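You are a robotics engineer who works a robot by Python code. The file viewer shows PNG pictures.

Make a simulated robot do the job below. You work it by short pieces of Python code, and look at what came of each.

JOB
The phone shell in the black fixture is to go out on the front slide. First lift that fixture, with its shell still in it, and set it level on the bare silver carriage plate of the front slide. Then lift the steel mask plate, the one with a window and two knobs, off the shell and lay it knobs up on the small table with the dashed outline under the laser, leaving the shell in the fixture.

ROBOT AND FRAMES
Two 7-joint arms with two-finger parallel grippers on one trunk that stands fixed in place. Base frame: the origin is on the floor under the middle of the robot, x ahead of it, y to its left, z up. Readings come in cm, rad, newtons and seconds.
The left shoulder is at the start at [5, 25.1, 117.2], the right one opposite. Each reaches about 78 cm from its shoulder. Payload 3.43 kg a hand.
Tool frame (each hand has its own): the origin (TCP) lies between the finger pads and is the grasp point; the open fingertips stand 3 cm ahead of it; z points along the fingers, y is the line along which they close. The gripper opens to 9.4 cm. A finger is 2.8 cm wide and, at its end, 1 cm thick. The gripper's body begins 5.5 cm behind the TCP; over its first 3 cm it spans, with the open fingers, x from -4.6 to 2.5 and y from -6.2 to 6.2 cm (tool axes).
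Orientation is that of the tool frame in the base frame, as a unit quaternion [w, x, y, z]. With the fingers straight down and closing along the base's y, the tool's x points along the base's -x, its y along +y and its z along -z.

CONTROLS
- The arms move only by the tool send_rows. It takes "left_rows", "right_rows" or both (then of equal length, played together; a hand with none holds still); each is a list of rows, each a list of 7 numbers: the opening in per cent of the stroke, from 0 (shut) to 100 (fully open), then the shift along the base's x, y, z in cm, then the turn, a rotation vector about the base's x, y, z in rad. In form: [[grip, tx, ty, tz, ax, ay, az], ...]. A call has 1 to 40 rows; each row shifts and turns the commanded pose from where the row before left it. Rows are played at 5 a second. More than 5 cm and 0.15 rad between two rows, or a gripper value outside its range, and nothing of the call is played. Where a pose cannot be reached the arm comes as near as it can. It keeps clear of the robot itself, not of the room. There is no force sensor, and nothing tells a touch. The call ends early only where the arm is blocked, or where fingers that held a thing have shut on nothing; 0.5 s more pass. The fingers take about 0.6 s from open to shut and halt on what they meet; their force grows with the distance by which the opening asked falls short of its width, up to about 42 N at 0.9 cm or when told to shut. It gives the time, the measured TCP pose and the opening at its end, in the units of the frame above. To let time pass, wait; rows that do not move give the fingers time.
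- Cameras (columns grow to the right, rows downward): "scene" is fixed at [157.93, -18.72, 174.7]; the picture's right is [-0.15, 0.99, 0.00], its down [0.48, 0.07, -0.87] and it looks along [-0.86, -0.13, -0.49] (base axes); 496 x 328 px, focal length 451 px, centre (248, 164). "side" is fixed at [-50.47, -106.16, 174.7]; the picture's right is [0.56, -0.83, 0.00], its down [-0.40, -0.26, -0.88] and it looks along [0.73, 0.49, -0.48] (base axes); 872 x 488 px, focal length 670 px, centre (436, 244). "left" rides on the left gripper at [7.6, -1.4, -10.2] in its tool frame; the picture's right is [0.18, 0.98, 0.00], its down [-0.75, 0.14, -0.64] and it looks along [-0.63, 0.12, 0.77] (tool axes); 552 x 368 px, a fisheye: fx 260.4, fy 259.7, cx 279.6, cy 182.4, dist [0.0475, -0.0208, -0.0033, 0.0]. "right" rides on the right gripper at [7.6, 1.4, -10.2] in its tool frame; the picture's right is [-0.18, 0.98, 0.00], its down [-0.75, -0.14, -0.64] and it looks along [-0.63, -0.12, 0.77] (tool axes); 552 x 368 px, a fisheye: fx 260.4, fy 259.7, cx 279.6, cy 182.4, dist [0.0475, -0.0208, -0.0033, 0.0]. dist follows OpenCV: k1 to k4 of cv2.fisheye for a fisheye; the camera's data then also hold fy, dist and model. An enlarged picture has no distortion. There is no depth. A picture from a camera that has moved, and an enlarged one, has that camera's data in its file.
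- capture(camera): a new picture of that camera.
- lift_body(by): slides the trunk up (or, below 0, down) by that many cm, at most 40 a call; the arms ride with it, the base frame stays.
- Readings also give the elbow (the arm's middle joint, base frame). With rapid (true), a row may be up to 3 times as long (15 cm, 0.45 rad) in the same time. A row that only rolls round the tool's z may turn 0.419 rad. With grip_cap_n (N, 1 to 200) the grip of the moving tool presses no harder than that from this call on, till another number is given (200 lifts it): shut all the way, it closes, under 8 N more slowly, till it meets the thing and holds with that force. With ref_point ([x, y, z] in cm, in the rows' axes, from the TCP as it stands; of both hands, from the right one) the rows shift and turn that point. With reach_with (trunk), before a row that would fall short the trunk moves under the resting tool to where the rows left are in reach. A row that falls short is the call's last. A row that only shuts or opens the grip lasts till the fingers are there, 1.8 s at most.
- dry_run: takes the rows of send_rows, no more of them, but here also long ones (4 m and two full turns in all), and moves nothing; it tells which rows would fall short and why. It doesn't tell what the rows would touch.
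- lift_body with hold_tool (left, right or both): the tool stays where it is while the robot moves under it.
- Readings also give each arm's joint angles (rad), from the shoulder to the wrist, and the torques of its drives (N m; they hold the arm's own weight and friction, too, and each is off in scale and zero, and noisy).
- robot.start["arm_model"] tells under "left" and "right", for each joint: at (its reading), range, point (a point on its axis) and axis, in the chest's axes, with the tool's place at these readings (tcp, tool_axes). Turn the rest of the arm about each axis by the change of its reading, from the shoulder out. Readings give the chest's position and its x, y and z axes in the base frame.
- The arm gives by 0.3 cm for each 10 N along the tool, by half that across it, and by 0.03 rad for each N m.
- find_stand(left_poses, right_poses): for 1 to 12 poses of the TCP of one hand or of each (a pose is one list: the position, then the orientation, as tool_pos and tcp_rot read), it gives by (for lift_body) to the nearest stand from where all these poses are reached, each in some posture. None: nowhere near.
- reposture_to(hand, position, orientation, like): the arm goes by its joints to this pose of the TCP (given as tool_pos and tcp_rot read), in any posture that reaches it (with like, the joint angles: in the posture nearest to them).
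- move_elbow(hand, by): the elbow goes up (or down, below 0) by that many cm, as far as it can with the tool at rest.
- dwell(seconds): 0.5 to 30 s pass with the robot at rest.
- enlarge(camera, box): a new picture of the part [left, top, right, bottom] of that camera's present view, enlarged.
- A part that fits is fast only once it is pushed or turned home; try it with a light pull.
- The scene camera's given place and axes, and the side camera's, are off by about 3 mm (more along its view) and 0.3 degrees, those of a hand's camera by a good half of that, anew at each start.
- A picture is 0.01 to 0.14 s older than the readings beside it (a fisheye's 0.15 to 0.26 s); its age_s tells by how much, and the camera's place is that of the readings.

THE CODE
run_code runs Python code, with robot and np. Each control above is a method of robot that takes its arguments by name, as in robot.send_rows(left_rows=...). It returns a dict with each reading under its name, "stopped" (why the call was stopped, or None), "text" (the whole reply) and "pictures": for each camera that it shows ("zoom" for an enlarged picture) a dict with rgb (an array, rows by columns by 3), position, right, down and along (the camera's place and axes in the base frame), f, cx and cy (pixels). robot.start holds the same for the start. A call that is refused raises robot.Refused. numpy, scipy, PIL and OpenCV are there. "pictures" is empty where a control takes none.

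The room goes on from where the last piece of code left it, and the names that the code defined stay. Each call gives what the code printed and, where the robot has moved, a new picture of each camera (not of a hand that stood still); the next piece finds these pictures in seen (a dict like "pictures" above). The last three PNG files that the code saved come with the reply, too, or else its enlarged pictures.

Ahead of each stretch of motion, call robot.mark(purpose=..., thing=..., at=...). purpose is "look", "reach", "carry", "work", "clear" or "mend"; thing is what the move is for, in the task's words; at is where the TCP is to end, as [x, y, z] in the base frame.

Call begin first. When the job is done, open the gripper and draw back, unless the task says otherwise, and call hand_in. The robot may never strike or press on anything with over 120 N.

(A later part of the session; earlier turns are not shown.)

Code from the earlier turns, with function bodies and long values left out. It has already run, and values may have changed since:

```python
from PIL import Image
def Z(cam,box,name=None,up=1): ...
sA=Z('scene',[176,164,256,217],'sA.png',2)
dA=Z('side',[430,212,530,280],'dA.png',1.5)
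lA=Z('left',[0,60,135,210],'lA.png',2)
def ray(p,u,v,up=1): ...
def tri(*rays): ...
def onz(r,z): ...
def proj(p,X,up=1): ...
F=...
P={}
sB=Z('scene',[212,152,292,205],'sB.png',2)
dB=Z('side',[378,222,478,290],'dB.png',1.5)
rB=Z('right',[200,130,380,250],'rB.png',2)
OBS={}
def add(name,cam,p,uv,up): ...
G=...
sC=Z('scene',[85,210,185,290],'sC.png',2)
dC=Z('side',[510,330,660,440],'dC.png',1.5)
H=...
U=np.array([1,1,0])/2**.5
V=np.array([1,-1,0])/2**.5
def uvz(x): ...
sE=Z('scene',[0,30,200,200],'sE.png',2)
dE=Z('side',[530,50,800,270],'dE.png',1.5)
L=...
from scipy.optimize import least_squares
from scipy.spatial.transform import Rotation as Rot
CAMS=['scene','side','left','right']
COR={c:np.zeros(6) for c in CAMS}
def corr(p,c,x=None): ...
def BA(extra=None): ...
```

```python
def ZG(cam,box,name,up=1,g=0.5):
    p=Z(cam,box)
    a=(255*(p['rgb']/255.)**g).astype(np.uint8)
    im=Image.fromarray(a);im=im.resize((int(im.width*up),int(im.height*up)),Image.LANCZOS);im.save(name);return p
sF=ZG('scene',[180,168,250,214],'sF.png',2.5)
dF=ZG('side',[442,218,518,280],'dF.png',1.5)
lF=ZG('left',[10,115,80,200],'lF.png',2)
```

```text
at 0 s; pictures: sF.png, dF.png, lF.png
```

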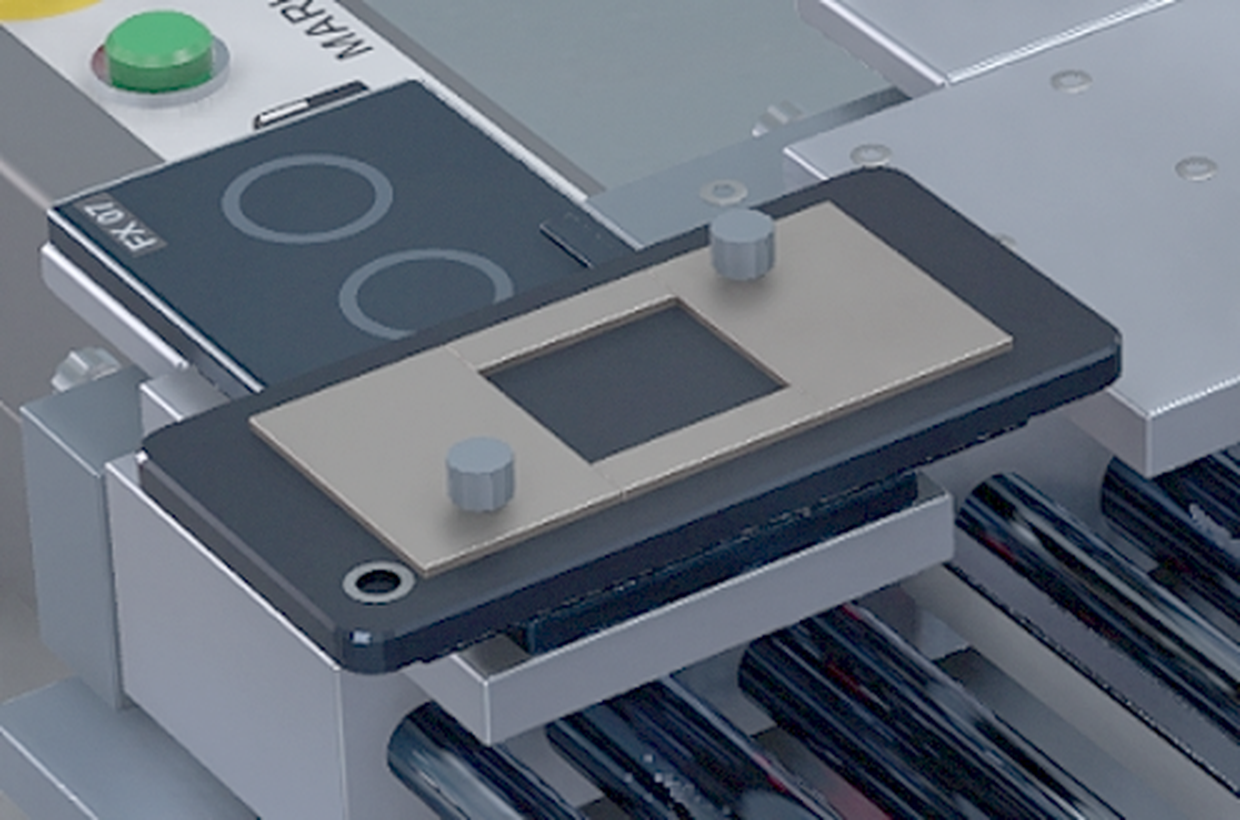

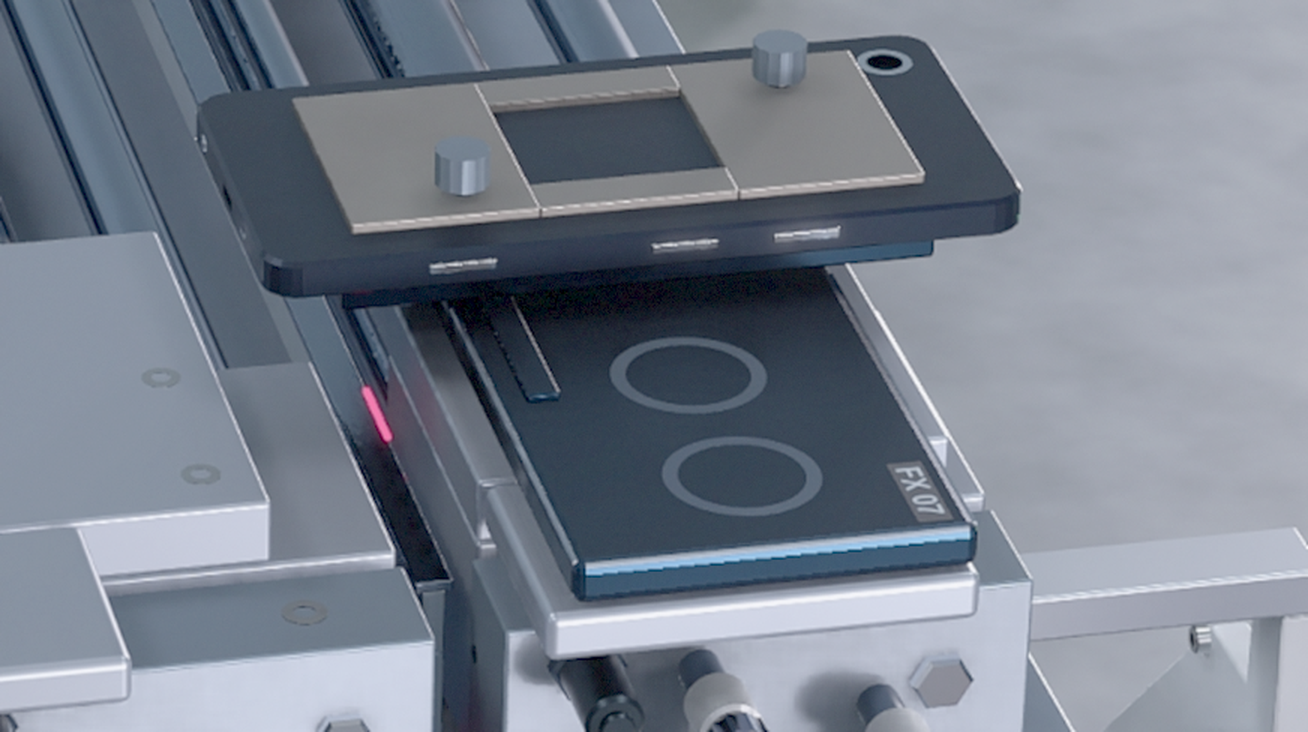

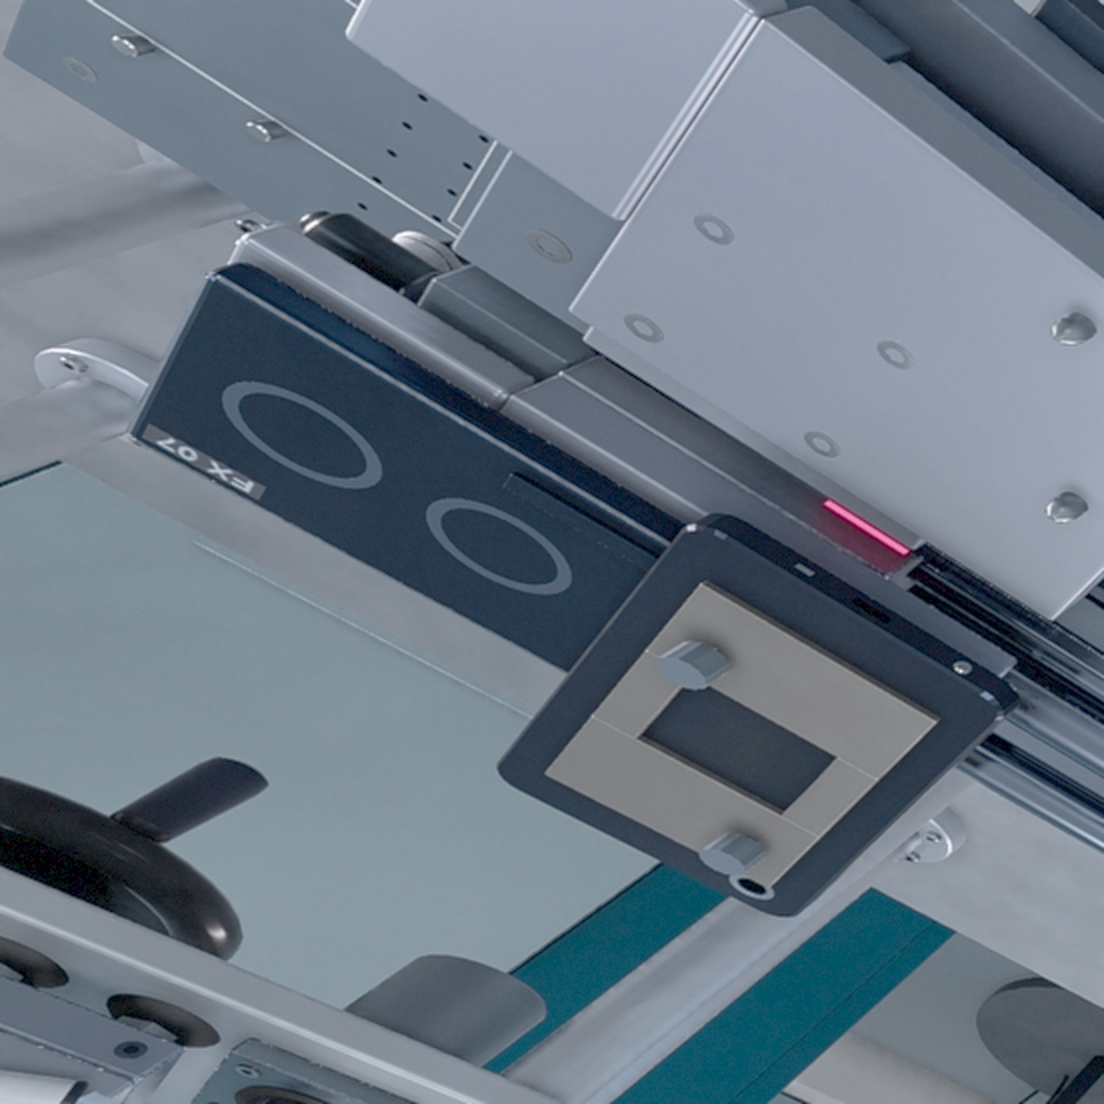

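```python
def OZ(p,c,uv,up,z): return uvz(onz(ray(corr(p,c),*uv,up),z))
for n,p,c,uv,up,z in [('rear far hi',sF,'scene',(488,682),2.5,107.5),('rear far lo',sF,'scene',(953,494),2.5,107.5),
 ('fix far hi bot',sF,'scene',(528,655),2.5,107.5),('fix far lo bot',sF,'scene',(917,502),2.5,107.5),('rear near hi',sF,'scene',(140,385),2.5,107.5),
 ('ext lo',dF,'side',(553,624),1.5,107.5),('ext hi',dF,'side',(975,570),1.5,107.5),('joint lo',dF,'side',(480,484),1.5,107.5),('plate near hi',dF,'side',(945,440),1.5,107.5),
 ('fix near lo bot',dF,'side',(580,602),1.5,107.5),('fix near hi bot',dF,'side',(976,558),1.5,107.5),
 ('fix near lo top',dF,'side',(579,565),1.5,108.3),('fix near hi top',dF,'side',(975,522),1.5,108.3),
 ('fix edge lo top',dF,'side',(448,305),1.5,108.3),('fix edge hi top',dF,'side',(828,272),1.5,108.3),
 ('L ext lo',lF,'left',(238,238),2,107.5),('L joint',lF,'left',(510,398),2,107.5),('L far',lF,'left',(1003,670),2,107.5),
 ('L fix lo',lF,'left',(210,272),2,108.3),('L fix hi',lF,'left',(131,436),2,108.3),('L fix edge',lF,'left',(660,543),2,108.3),
 ('L pin1',lF,'left',(1079,326),2,107.5),('L pin2',lF,'left',(1071,505),2,107.5),
 ('shell',sF,'scene',(138,452),2.5,109.6),('shell',sF,'scene',(355,645),2.5,109.6),('shell',sF,'scene',(1125,340),2.5,109.6),('shell',sF,'scene',(880,160),2.5,109.6),
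 ]:
    print(n,OZ(p,c,uv,up,z))
for k,uv in {'scr1':(643,328),'scr2':(713,229),'scr3':(896,354),'scr4':(822,443),'r1':(302,435),'r2':(499,546),'mA':(546,776),'mC':(937,721),'mD':(703,585),'k2':(686,669),'k1':(724,855),'cam':(751,886),'plc':(569,310),'plc2':(1053,619)}.items(): add(k,'left',lF,uv,2)
for k,uv in {'k1':(480,457),'k2':(742,229),'r1':(307,198),'cam':(378,582),'scr1':(870,154),'scr2':(1070,81),'scr3':(1196,168)}.items(): add(k,'scene',sF,uv,2.5)
for k,uv in {'k1':(780,41),'k2':(462,147),'r1':(742,476),'r2':(688,375),'cam':(884,62),'scr1':(200,474),'scr4':(161,377)}.items(): add(k,'side',dF,uv,1.5)
BA()
for k in ['mA','mB','mC','mD','k1','k2','r1','r2','pin1b','pin2b','pin1t','pin2t','plc','plc2','plc3','plc4','ext1','ext2','cross']: print(k,P[k],uvz(P[k]))
```

```text
rear far hi [ 14.05  75.92 107.5 ]
rear far lo [ 14.01  67.57 107.5 ]
fix far hi bot [ 13.81  75.08 107.5 ]
fix far lo bot [ 13.86  68.13 107.5 ]
rear near hi [  3.93  75.99 107.5 ]
ext lo [ -1.08  67.68 107.5 ]
ext hi [ -0.71  75.07 107.5 ]
joint lo [  3.74  67.57 107.5 ]
plate near hi [  3.68  75.82 107.5 ]
fix near lo bot [ -0.46  68.3  107.5 ]
fix near hi bot [ -0.33  75.2  107.5 ]
fix near lo top [ -0.6   68.23 108.3 ]
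fix near hi top [ -0.49  75.09 108.3 ]
fix edge lo top [  8.7   68.14 108.3 ]
fix edge hi top [  8.6   75.04 108.3 ]
L ext lo [ -0.78  67.81 107.5 ]
L joint [  3.86  67.64 107.5 ]
L far [ 13.98  66.62 107.5 ]
L fix lo [ -0.47  68.15 108.3 ]
L fix hi [ -0.44  74.97 108.3 ]
L fix edge [  7.58  68.27 108.3 ]
L pin1 [ 10.52  54.76 107.5 ]
L pin2 [ 12.62  59.8  107.5 ]
shell [  8.49  78.47 109.6 ]
shell [ 14.77  78.5  109.6 ]
shell [ 14.71  64.82 109.6 ]
shell [  8.09  64.81 109.6 ]
scene [-0.03  0.1   0.12] [-0.24  0.04  0.2 ]
side [-0.04  0.04 -0.1 ] [-0.01 -0.18 -0.08]
left [ 0.02 -0.06 -0.14] [-0.03  0.12  0.  ]
right [0.01 0.09 0.05] [-0.   -0.1   0.02]
rms 0.5235203336063216 4.156200116188908
mA [ 60.82 -48.02 109.76] [  9.05  76.96 109.76]
mB [ 64.35 -44.51 109.75] [ 14.03  76.98 109.75]
mC [ 56.99 -37.12 109.78] [ 14.05  66.54 109.78]
mD [ 53.48 -40.64 109.77] [  9.08  66.56 109.77]
k1 [ 62.49 -44.06 110.57] [ 13.04  75.34 110.57]
k2 [ 55.68 -41.51 110.58] [ 10.02  68.73 110.58]
r1 [ 51.99 -49.46 108.2 ] [  1.79  71.73 108.2 ]
r2 [ 54.54 -46.91 108.2 ] [  5.4   71.73 108.2 ]
pin1b [ 46.14 -31.19 107.41] [ 10.57  54.68 107.41]
pin2b [ 51.17 -33.26 107.4 ] [ 12.66  59.7  107.4 ]
pin1t [ 46.11 -31.24 108.22] [ 10.51  54.7  108.22]
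pin2t [ 51.14 -33.28 108.2 ] [ 12.63  59.69 108.2 ]
plc [ 47.97 -42.5  107.38] [  3.87  63.97 107.38]
plc2 [ 55.1  -35.37 107.35] [ 13.95  63.97 107.35]
plc3 [ 47.51 -27.74 107.37] [ 13.98  53.21 107.37]
plc4 [ 40.37 -34.92 107.36] [  3.85  53.23 107.36]
ext1 [ 37.18 -38.19 107.36] [ -0.71  53.29 107.36]
ext2 [ 42.34 -43.38 107.33] [ -0.74  60.61 107.33]
cross [ 59.56 -67.84  84.85] [-5.85 90.08 84.85]
at 0 s; pictures: none, as the robot has not moved
```

```python
a=ZG('side',[190,70,290,160],'a.png',1.3,0.6)
b=ZG('scene',[235,50,305,105],'b.png',2,0.6)
c=ZG('right',[130,70,440,250],'c.png',2,0.6)
fa,fb,fc=a,b,c
```

```text
at 0 s; pictures: a.png, b.png, c.png
```

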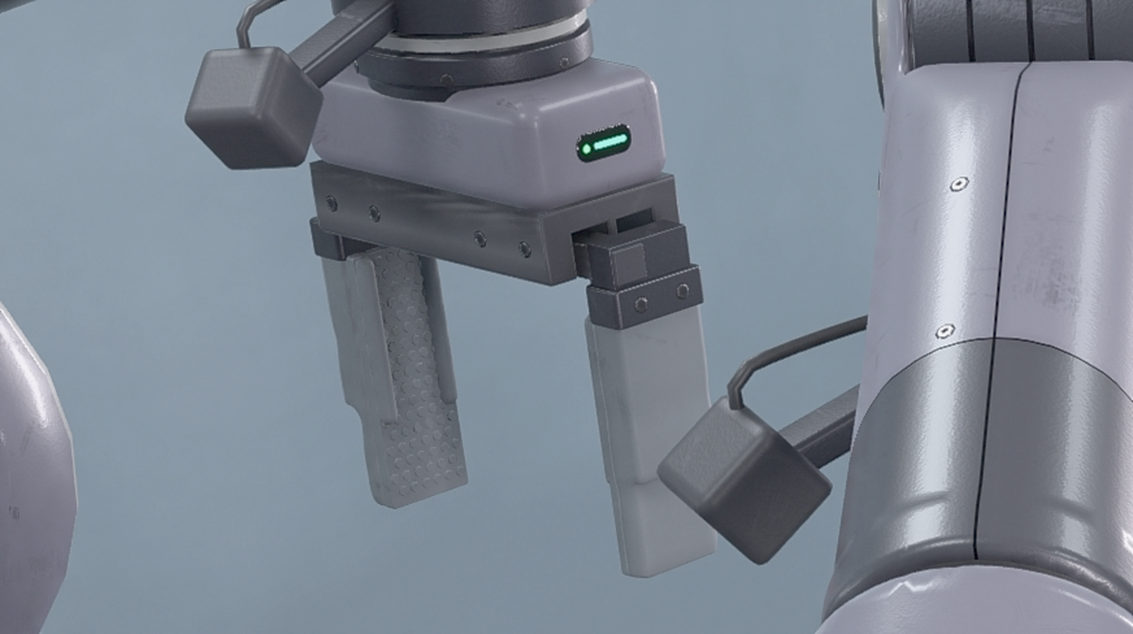

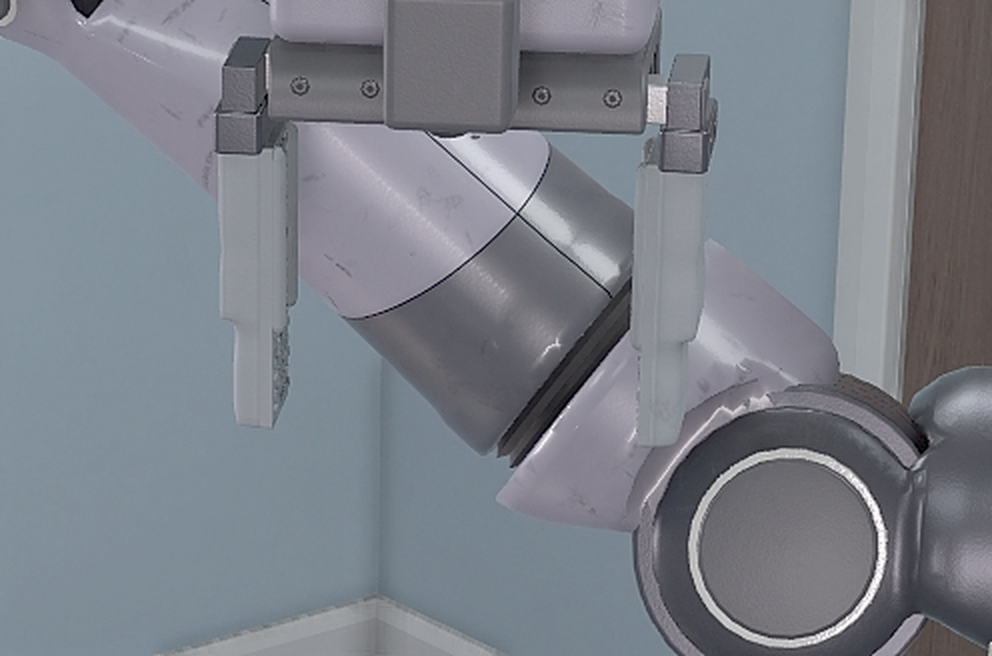

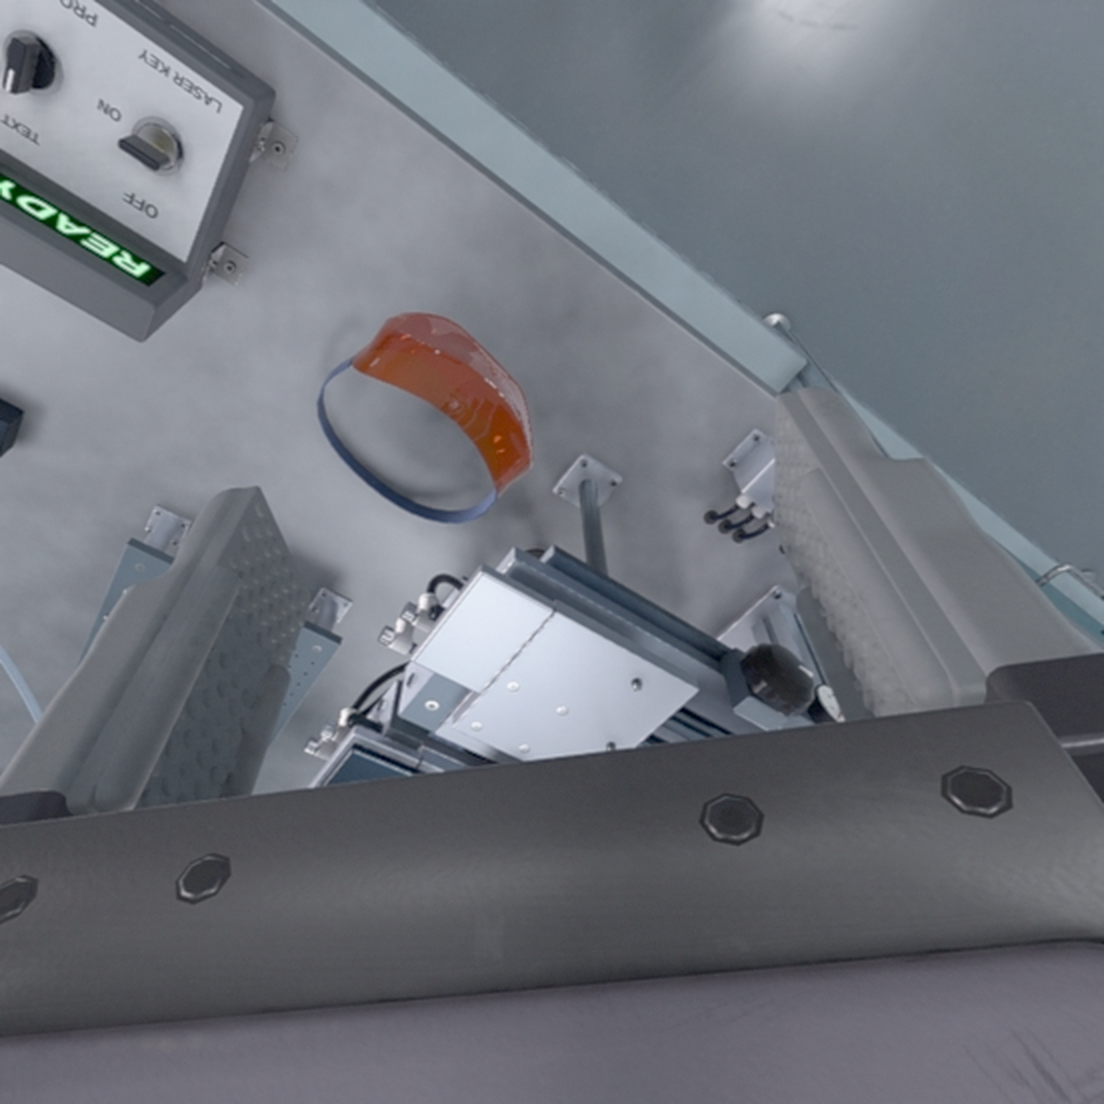

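```python
from PIL import ImageDraw
def qR(q): return Rot.from_quat([q[1],q[2],q[3],q[0]])
def Rq(R): x,y,z,w=R.as_quat(); return [float(w),float(x),float(y),float(z)]
def B(u,v,z): return U*u+V*v+np.array([0,0,z])
def overlay(p,c,polys,name,up=1,g=0.6,col='lime'):
    a=(255*(p['rgb']/255.)**g).astype(np.uint8)
    im=Image.fromarray(a);im=im.resize((int(im.width*up),int(im.height*up)),Image.LANCZOS);d=ImageDraw.Draw(im)
    for poly in polys:
        uv=proj(corr(p,c),poly,up)
        if len(uv)==1: d.ellipse([uv[0,0]-2,uv[0,1]-2,uv[0,0]+2,uv[0,1]+2],outline='red')
        else: d.line([tuple(x) for x in uv]+[tuple(uv[0])],fill=col,width=1)
    im.save(name)
def tips(r,h):
    R=qR(r[h+'_tcp_rot']);p=np.array(r[h+'_tool_pos']);w=r[h+'_width']/2
    return [p+R.apply([[-1.4,s*w,3],[1.4,s*w,3],[1.4,s*(w+1),3],[-1.4,s*(w+1),3]]) for s in (1,-1)]
overlay(fa,'side',tips(robot.start,'left'),'a.png',1.3)
overlay(fb,'scene',tips(robot.start,'right'),'b.png',2)
overlay(fc,'right',tips(robot.start,'right'),'c.png',2)
def ORI(psi,tilt):
    # psi: heading of tool x in base (deg); tilt: fingers lean toward the heading (deg)
    R0=Rot.from_matrix(np.diag([1.,-1,-1]))
    return Rot.from_euler('z',psi,degrees=True)*Rot.from_euler('y',-tilt,degrees=True)*R0
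print(ORI(45,40).as_matrix())
p0=np.array(robot.start['right_tool_pos']);R0=qR(robot.start['right_tcp_rot'])
for yaw in (-135,45):
    pg=B(5.7,71.73,116)
    rows=[[100,*(pg-p0),0,0,np.radians(yaw)],[100,0,0,-5.5,0,0,0],[100,0,0,3,0,0,0],[100,*(-14.5*V),0,0,0],[100,0,0,-3,0,0,0]]
    r=robot.dry_run(right_rows=[[float(x) for x in q] for q in rows]);print(yaw,r)
```

```text
[[ 0.54  0.71  0.45]
 [ 0.54 -0.71  0.45]
 [ 0.64  0.   -0.77]]
-135 {'stopped': None, 'text': 'every row is in reach', 'every row is in reach': '', 'pictures': {}}
45 {'stopped': None, 'text': 'right hand would fall short: row 1, 2, 3, 4, 5 (row 1: joint 6, 7 at its end (1 is at the shoulder); short by 19.2 cm and 0.401 rad; another posture of the arm reaches the last pose; with reach_with the robot looks for a place from which the rows are in reach)', 'right hand would fall short': 'row 1, 2, 3, 4, 5 (row 1: joint 6, 7 at its end (1 is at the shoulder); short by 19.2 cm and 0.401 rad; another posture of the arm reaches the last pose; with reach_with the robot looks for a place from which the rows are in reach)', 'pictures': {}}
at 0 s; pictures: scene, side, a.png, b.png, c.png
```

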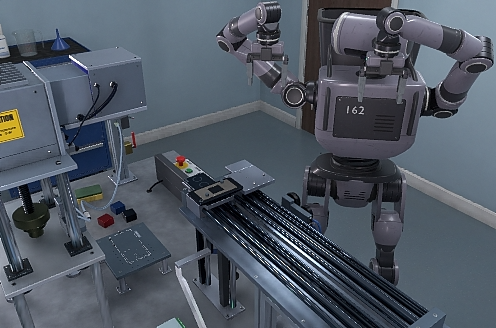

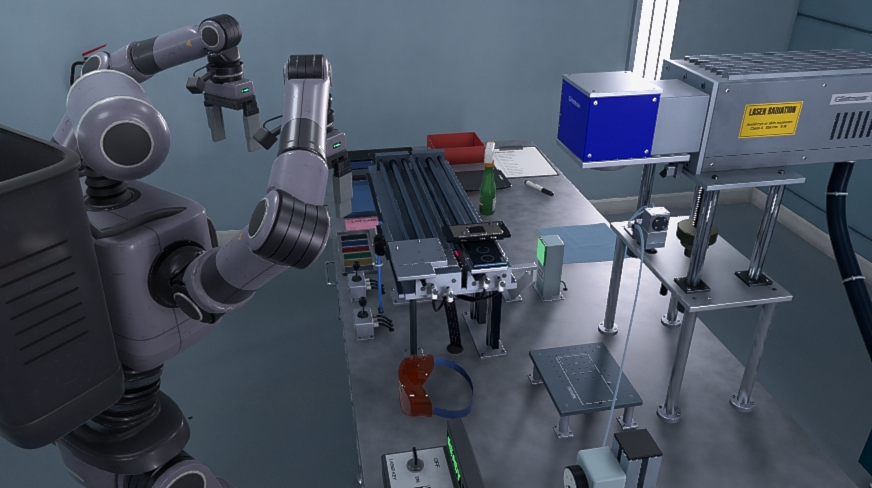

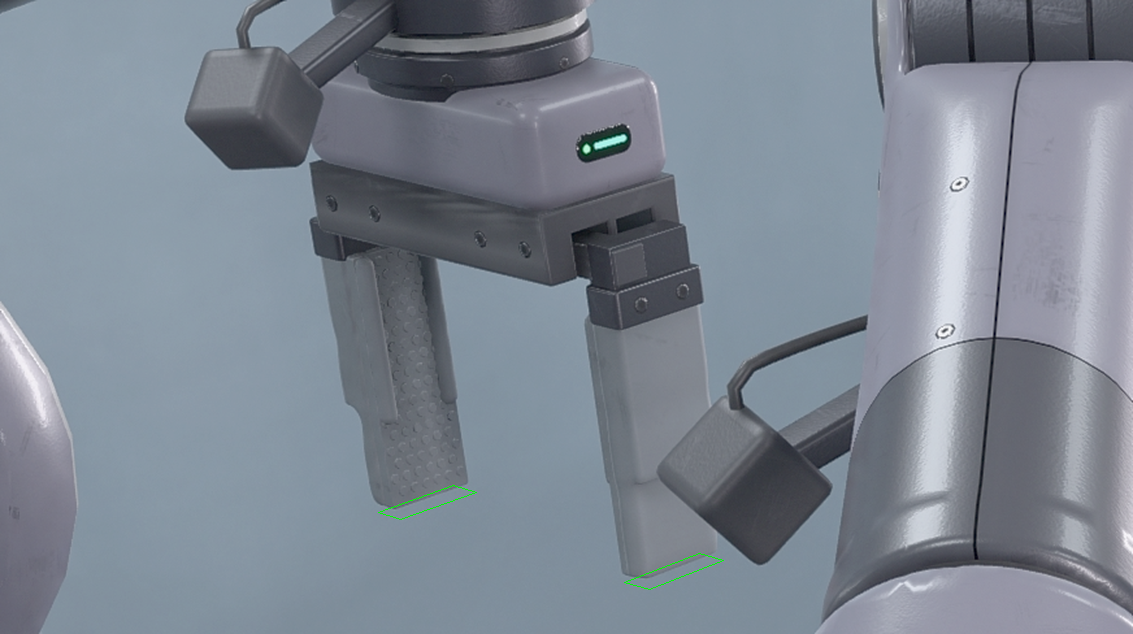

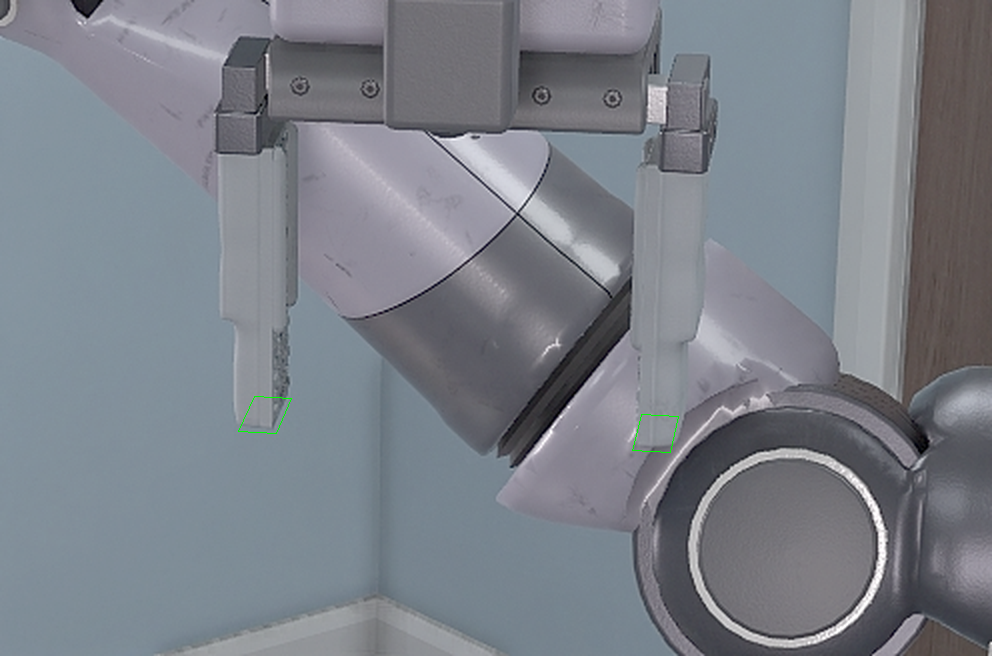

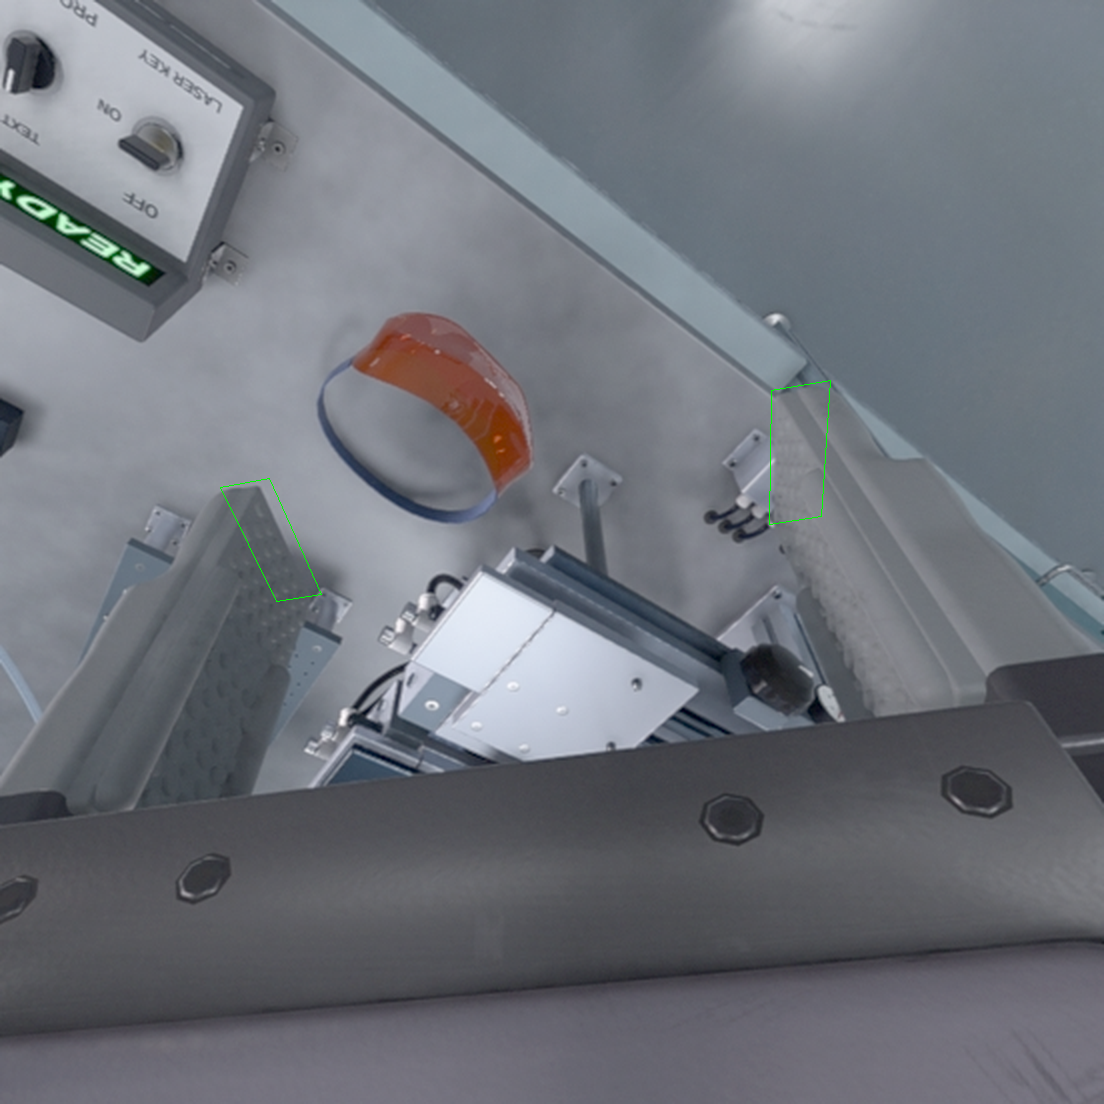

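```python
from scipy.spatial.transform import Slerp
def tcp_from_corner(c,R,hw=1.35): return np.array(c)-R.apply([-hw,0,3])
def seg(pa,Ra,pb,Rb,g=100): return [float(g),*map(float,pb-pa),*map(float,(Rb*Ra.inv()).as_rotvec())]
kd=P['k1']-P['k2'];ang=np.degrees(np.arctan2(kd[1],kd[0]));print('knob line',ang,np.linalg.norm(kd))
psi_pick=ang+90
for tilt in (35,40,45,50):
  for dpsi in (-90,):
    Rp=ORI(psi_pick,tilt);Rl=ORI(psi_pick+dpsi,tilt)
    pk=tcp_from_corner(B(11.53,57.5,109.9),Rp);pl=tcp_from_corner(B(-10.2,90,85.2),Rl)
    f=robot.find_stand(right_poses=[[*map(float,pk),*Rq(Rp)],[*map(float,pl),*Rq(Rl)]])
    print(tilt,dpsi,pk,pl,f['text'])
    W=[(p0,R0),(B(5.7,71.73,116),ORI(45,0)),(B(5.7,57.2,110.5),ORI(45,0)),(B(5.7,57.2,116),ORI(45,0)),(pk+[0,0,3],Rp),(pk,Rp),(pk+[0,0,5],Rp),(tcp_from_corner(B(-12,72,114),Rl),Rl),(pl+[0,0,4],Rl),(pl,Rl)]
    print(robot.dry_run(right_rows=[seg(*W[i],*W[i+1]) for i in range(len(W)-1)])['text'])
```

```text
knob line -20.487150327306086 7.267903454463043
35 -90 [ 48.6  -33.08 113.13] [ 55.85 -70.64  88.43] by: None
right hand would fall short: row 8, 9 (row 8: joint 1 at its end (1 is at the shoulder); short by 5.1 cm and 0.0 rad; the last pose is in reach with the trunk moved by -10.0 cm; with reach_with the robot looks for a place from which the rows are in reach)
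40 -90 [ 48.5  -33.34 113.07] [ 55.59 -70.54  88.37] by: None
right hand would fall short: row 8, 9 (row 8: joint 1 at its end (1 is at the shoulder); short by 4.0 cm and 0.0 rad; another posture of the arm reaches the last pose; with reach_with the robot looks for a place from which the rows are in reach)
45 -90 [ 48.4  -33.6  112.98] [ 55.33 -70.44  88.28] by: -10.0
right hand would fall short: row 8, 9 (row 8: joint 1 at its end (1 is at the shoulder); short by 3.8 cm and 0.0 rad; another posture of the arm reaches the last pose; with reach_with the robot looks for a place from which the rows are in reach)
50 -90 [ 48.31 -33.85 112.86] [ 55.09 -70.35  88.16] by: -10.0
right hand would fall short: row 8, 9 (row 8: joint 1 at its end (1 is at the shoulder); short by 3.9 cm and 0.0 rad; another posture of the arm reaches the last pose; with reach_with the robot looks for a place from which the rows are in reach)
at 0 s; pictures: scene, side
```

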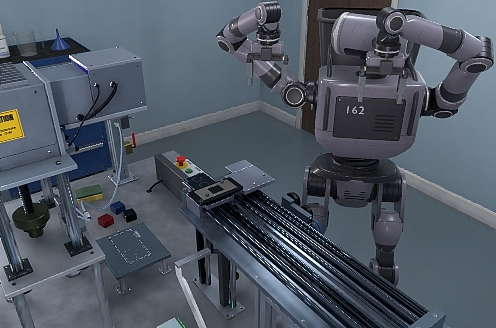

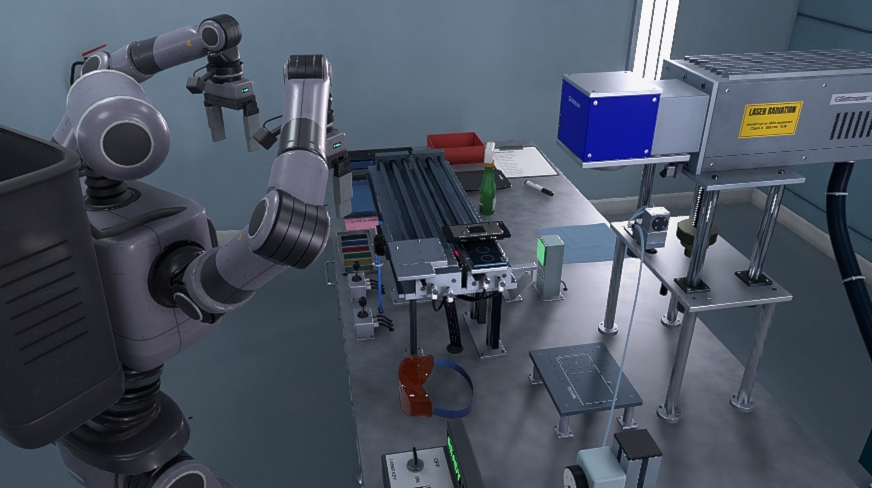

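```python
cmd={'p':np.array([22.8,-33.26,129.49]),'R':ORI(180,0),'g':100}
def ease(n):
    t=np.arange(1,n+1)/n; return 0.5-0.5*np.cos(np.pi*t)
def trap(n,a=0.25):
    t=(np.arange(n)+0.5)/n; v=np.minimum(1,np.minimum(t,1-t)/a); return np.cumsum(v)/v.sum()
def mkrows(poses,grips):
    rows=[];p,R=cmd['p'],cmd['R']
    for (q,S),g in zip(poses,grips):
        rows.append(seg(p,R,q,S,g));p,R=q,S
    return rows
def show(r):
    p=np.array(r['right_tool_pos']);R=qR(r['right_tcp_rot'])
    print('stopped',r['stopped'],'t',r['time_s'],'pos',p,'uvz',uvz(p),'err',uvz(p-cmd['p']),'roterr deg',np.degrees(uvz((R*cmd['R'].inv()).as_rotvec())),'w',r['right_width'])
    print(' q',r['right_joint angles'],'tau',r['right_joint torques'],'elbow',r['right_elbow'],'chest',r['chest position'])
def play(poses,grips=None,**kw):
    global last
    if grips is None: grips=[cmd['g']]*len(poses)
    rows=mkrows(poses,grips)
    r=robot.send_rows(right_rows=rows,**kw)
    cmd['p'],cmd['R']=poses[-1];cmd['g']=grips[-1];last=r;show(r);return r
def line(p,R,n,prof=ease):
    sl=Slerp([0,1],Rot.concatenate([cmd['R'],R]))
    return [(cmd['p']+(p-cmd['p'])*s,sl(min(1,s))) for s in prof(n)]
def bez(ctrl,s):
    c=np.array(ctrl,float)
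    while len(c)>1: c=c[:-1]*(1-s)+c[1:]*s
    return c[0]
pg=B(5.8,71.73,115.0)
n=22
poses=[(bez([cmd['p'],B(4,66,125),pg],s),ORI(180-135*s,0)) for s in trap(n,0.2)]
rows=np.array(mkrows(poses,[100]*n));print(np.linalg.norm(rows[:,1:4],axis=1).max(),np.abs(rows[:,6]).max())
d=robot.dry_run(right_rows=rows.tolist());print(d['text'])
if 'every row' in d['text']:
    robot.mark(purpose='reach',thing='black fixture',at=B(5.8,71.73,110.5).tolist())
    r=play(poses)
```

```text
2.976955275872179 0.13359865666039117
every row is in reach
stopped None t 4.7 pos [ 54.71 -46.53 114.83] uvz [  5.78  71.59 114.83] err [-0.02 -0.14 -0.17] roterr deg [0.11 0.04 0.18] w 9.37
 q [-0.949, 2.567, 0.543, 0.653, -0.763, 1.637, -0.958] tau [10.45, 2.82, 2.65, -2.86, 0.01, -0.06, 0.03] elbow [27.01, -40.26, 130.72] chest [0.02, -0.01, 117.21]
at 5 s; pictures: scene, right, side
```

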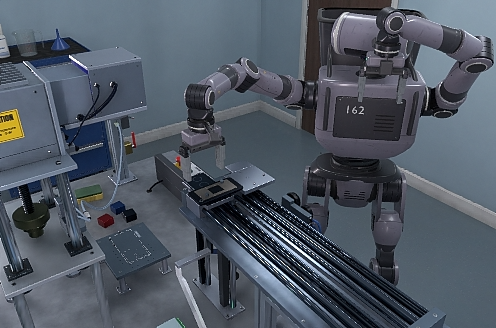

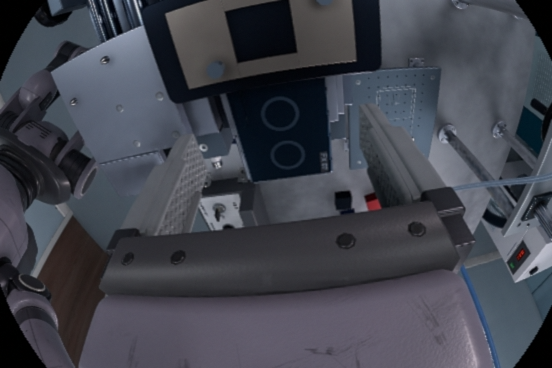

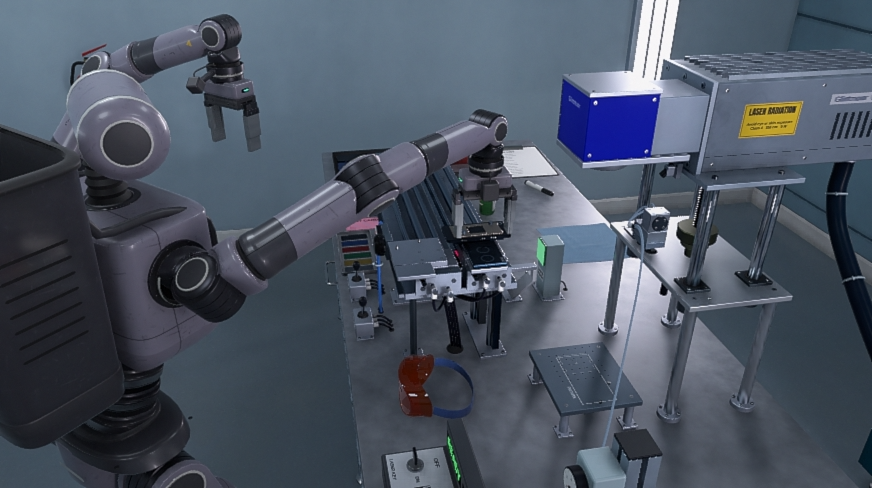

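```python
r1=last
def circ(c,r,n=24): return np.array([c+r*(np.cos(t)*U+np.sin(t)*V) for t in np.linspace(0,2*np.pi,n,endpoint=False)])
h1=Z('right',[160,0,380,200]);h2=Z('right',[45,25,195,175]);d1=Z('side',[430,195,540,280])
pts=[[P[k]] for k in P]
overlay(h1,'right',pts,'a.png',2);overlay(h2,'right',pts,'b.png',2);overlay(d1,'side',pts+tips(last,'right'),'c.png',1.5)
for nm,h in (('h1',h1),('h2',h2)):
  print(nm,{k:proj(corr(h,'right'),P[k],2)[0].round(0).tolist() for k in P if (np.abs(proj(corr(h,'right'),P[k],2)[0]-552)<552).all()})
```

```text
h1 {'mA': [956.0, 441.0], 'mC': [60.0, 156.0], 'mD': [235.0, 579.0], 'k1': [833.0, 87.0], 'k2': [342.0, 500.0], 'r1': [654.0, 872.0], 'r2': [623.0, 703.0], 'tFX': [833.0, 936.0], 't2': [514.0, 981.0], 'scr1': [184.0, 782.0], 'plc': [254.0, 821.0], 'ext2': [197.0, 1011.0], 'scr4': [94.0, 604.0], 'ts1': [950.0, 545.0], 'ts3': [941.0, 896.0], 'o1': [1035.0, 582.0], 'o3': [1011.0, 892.0], 'tp1': [1092.0, 889.0], 'tc1': [905.0, 508.0], 'tc3': [905.0, 927.0]}
h2 {'mC': [918.0, 282.0], 'mD': [1080.0, 674.0], 'scr1': [1032.0, 862.0], 'scr2': [858.0, 892.0], 'plc': [1097.0, 899.0], 'plc2': [829.0, 325.0], 'pin1b': [473.0, 667.0], 'pin2b': [635.0, 482.0], 'pin1t': [441.0, 686.0], 'pin2t': [604.0, 494.0], 'scr3': [755.0, 735.0], 'plc3': [227.0, 473.0], 'plc4': [657.0, 972.0], 'ext2': [1044.0, 1075.0], 'scr4': [949.0, 698.0]}
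at 5 s; pictures: a.png, b.png, c.png
```

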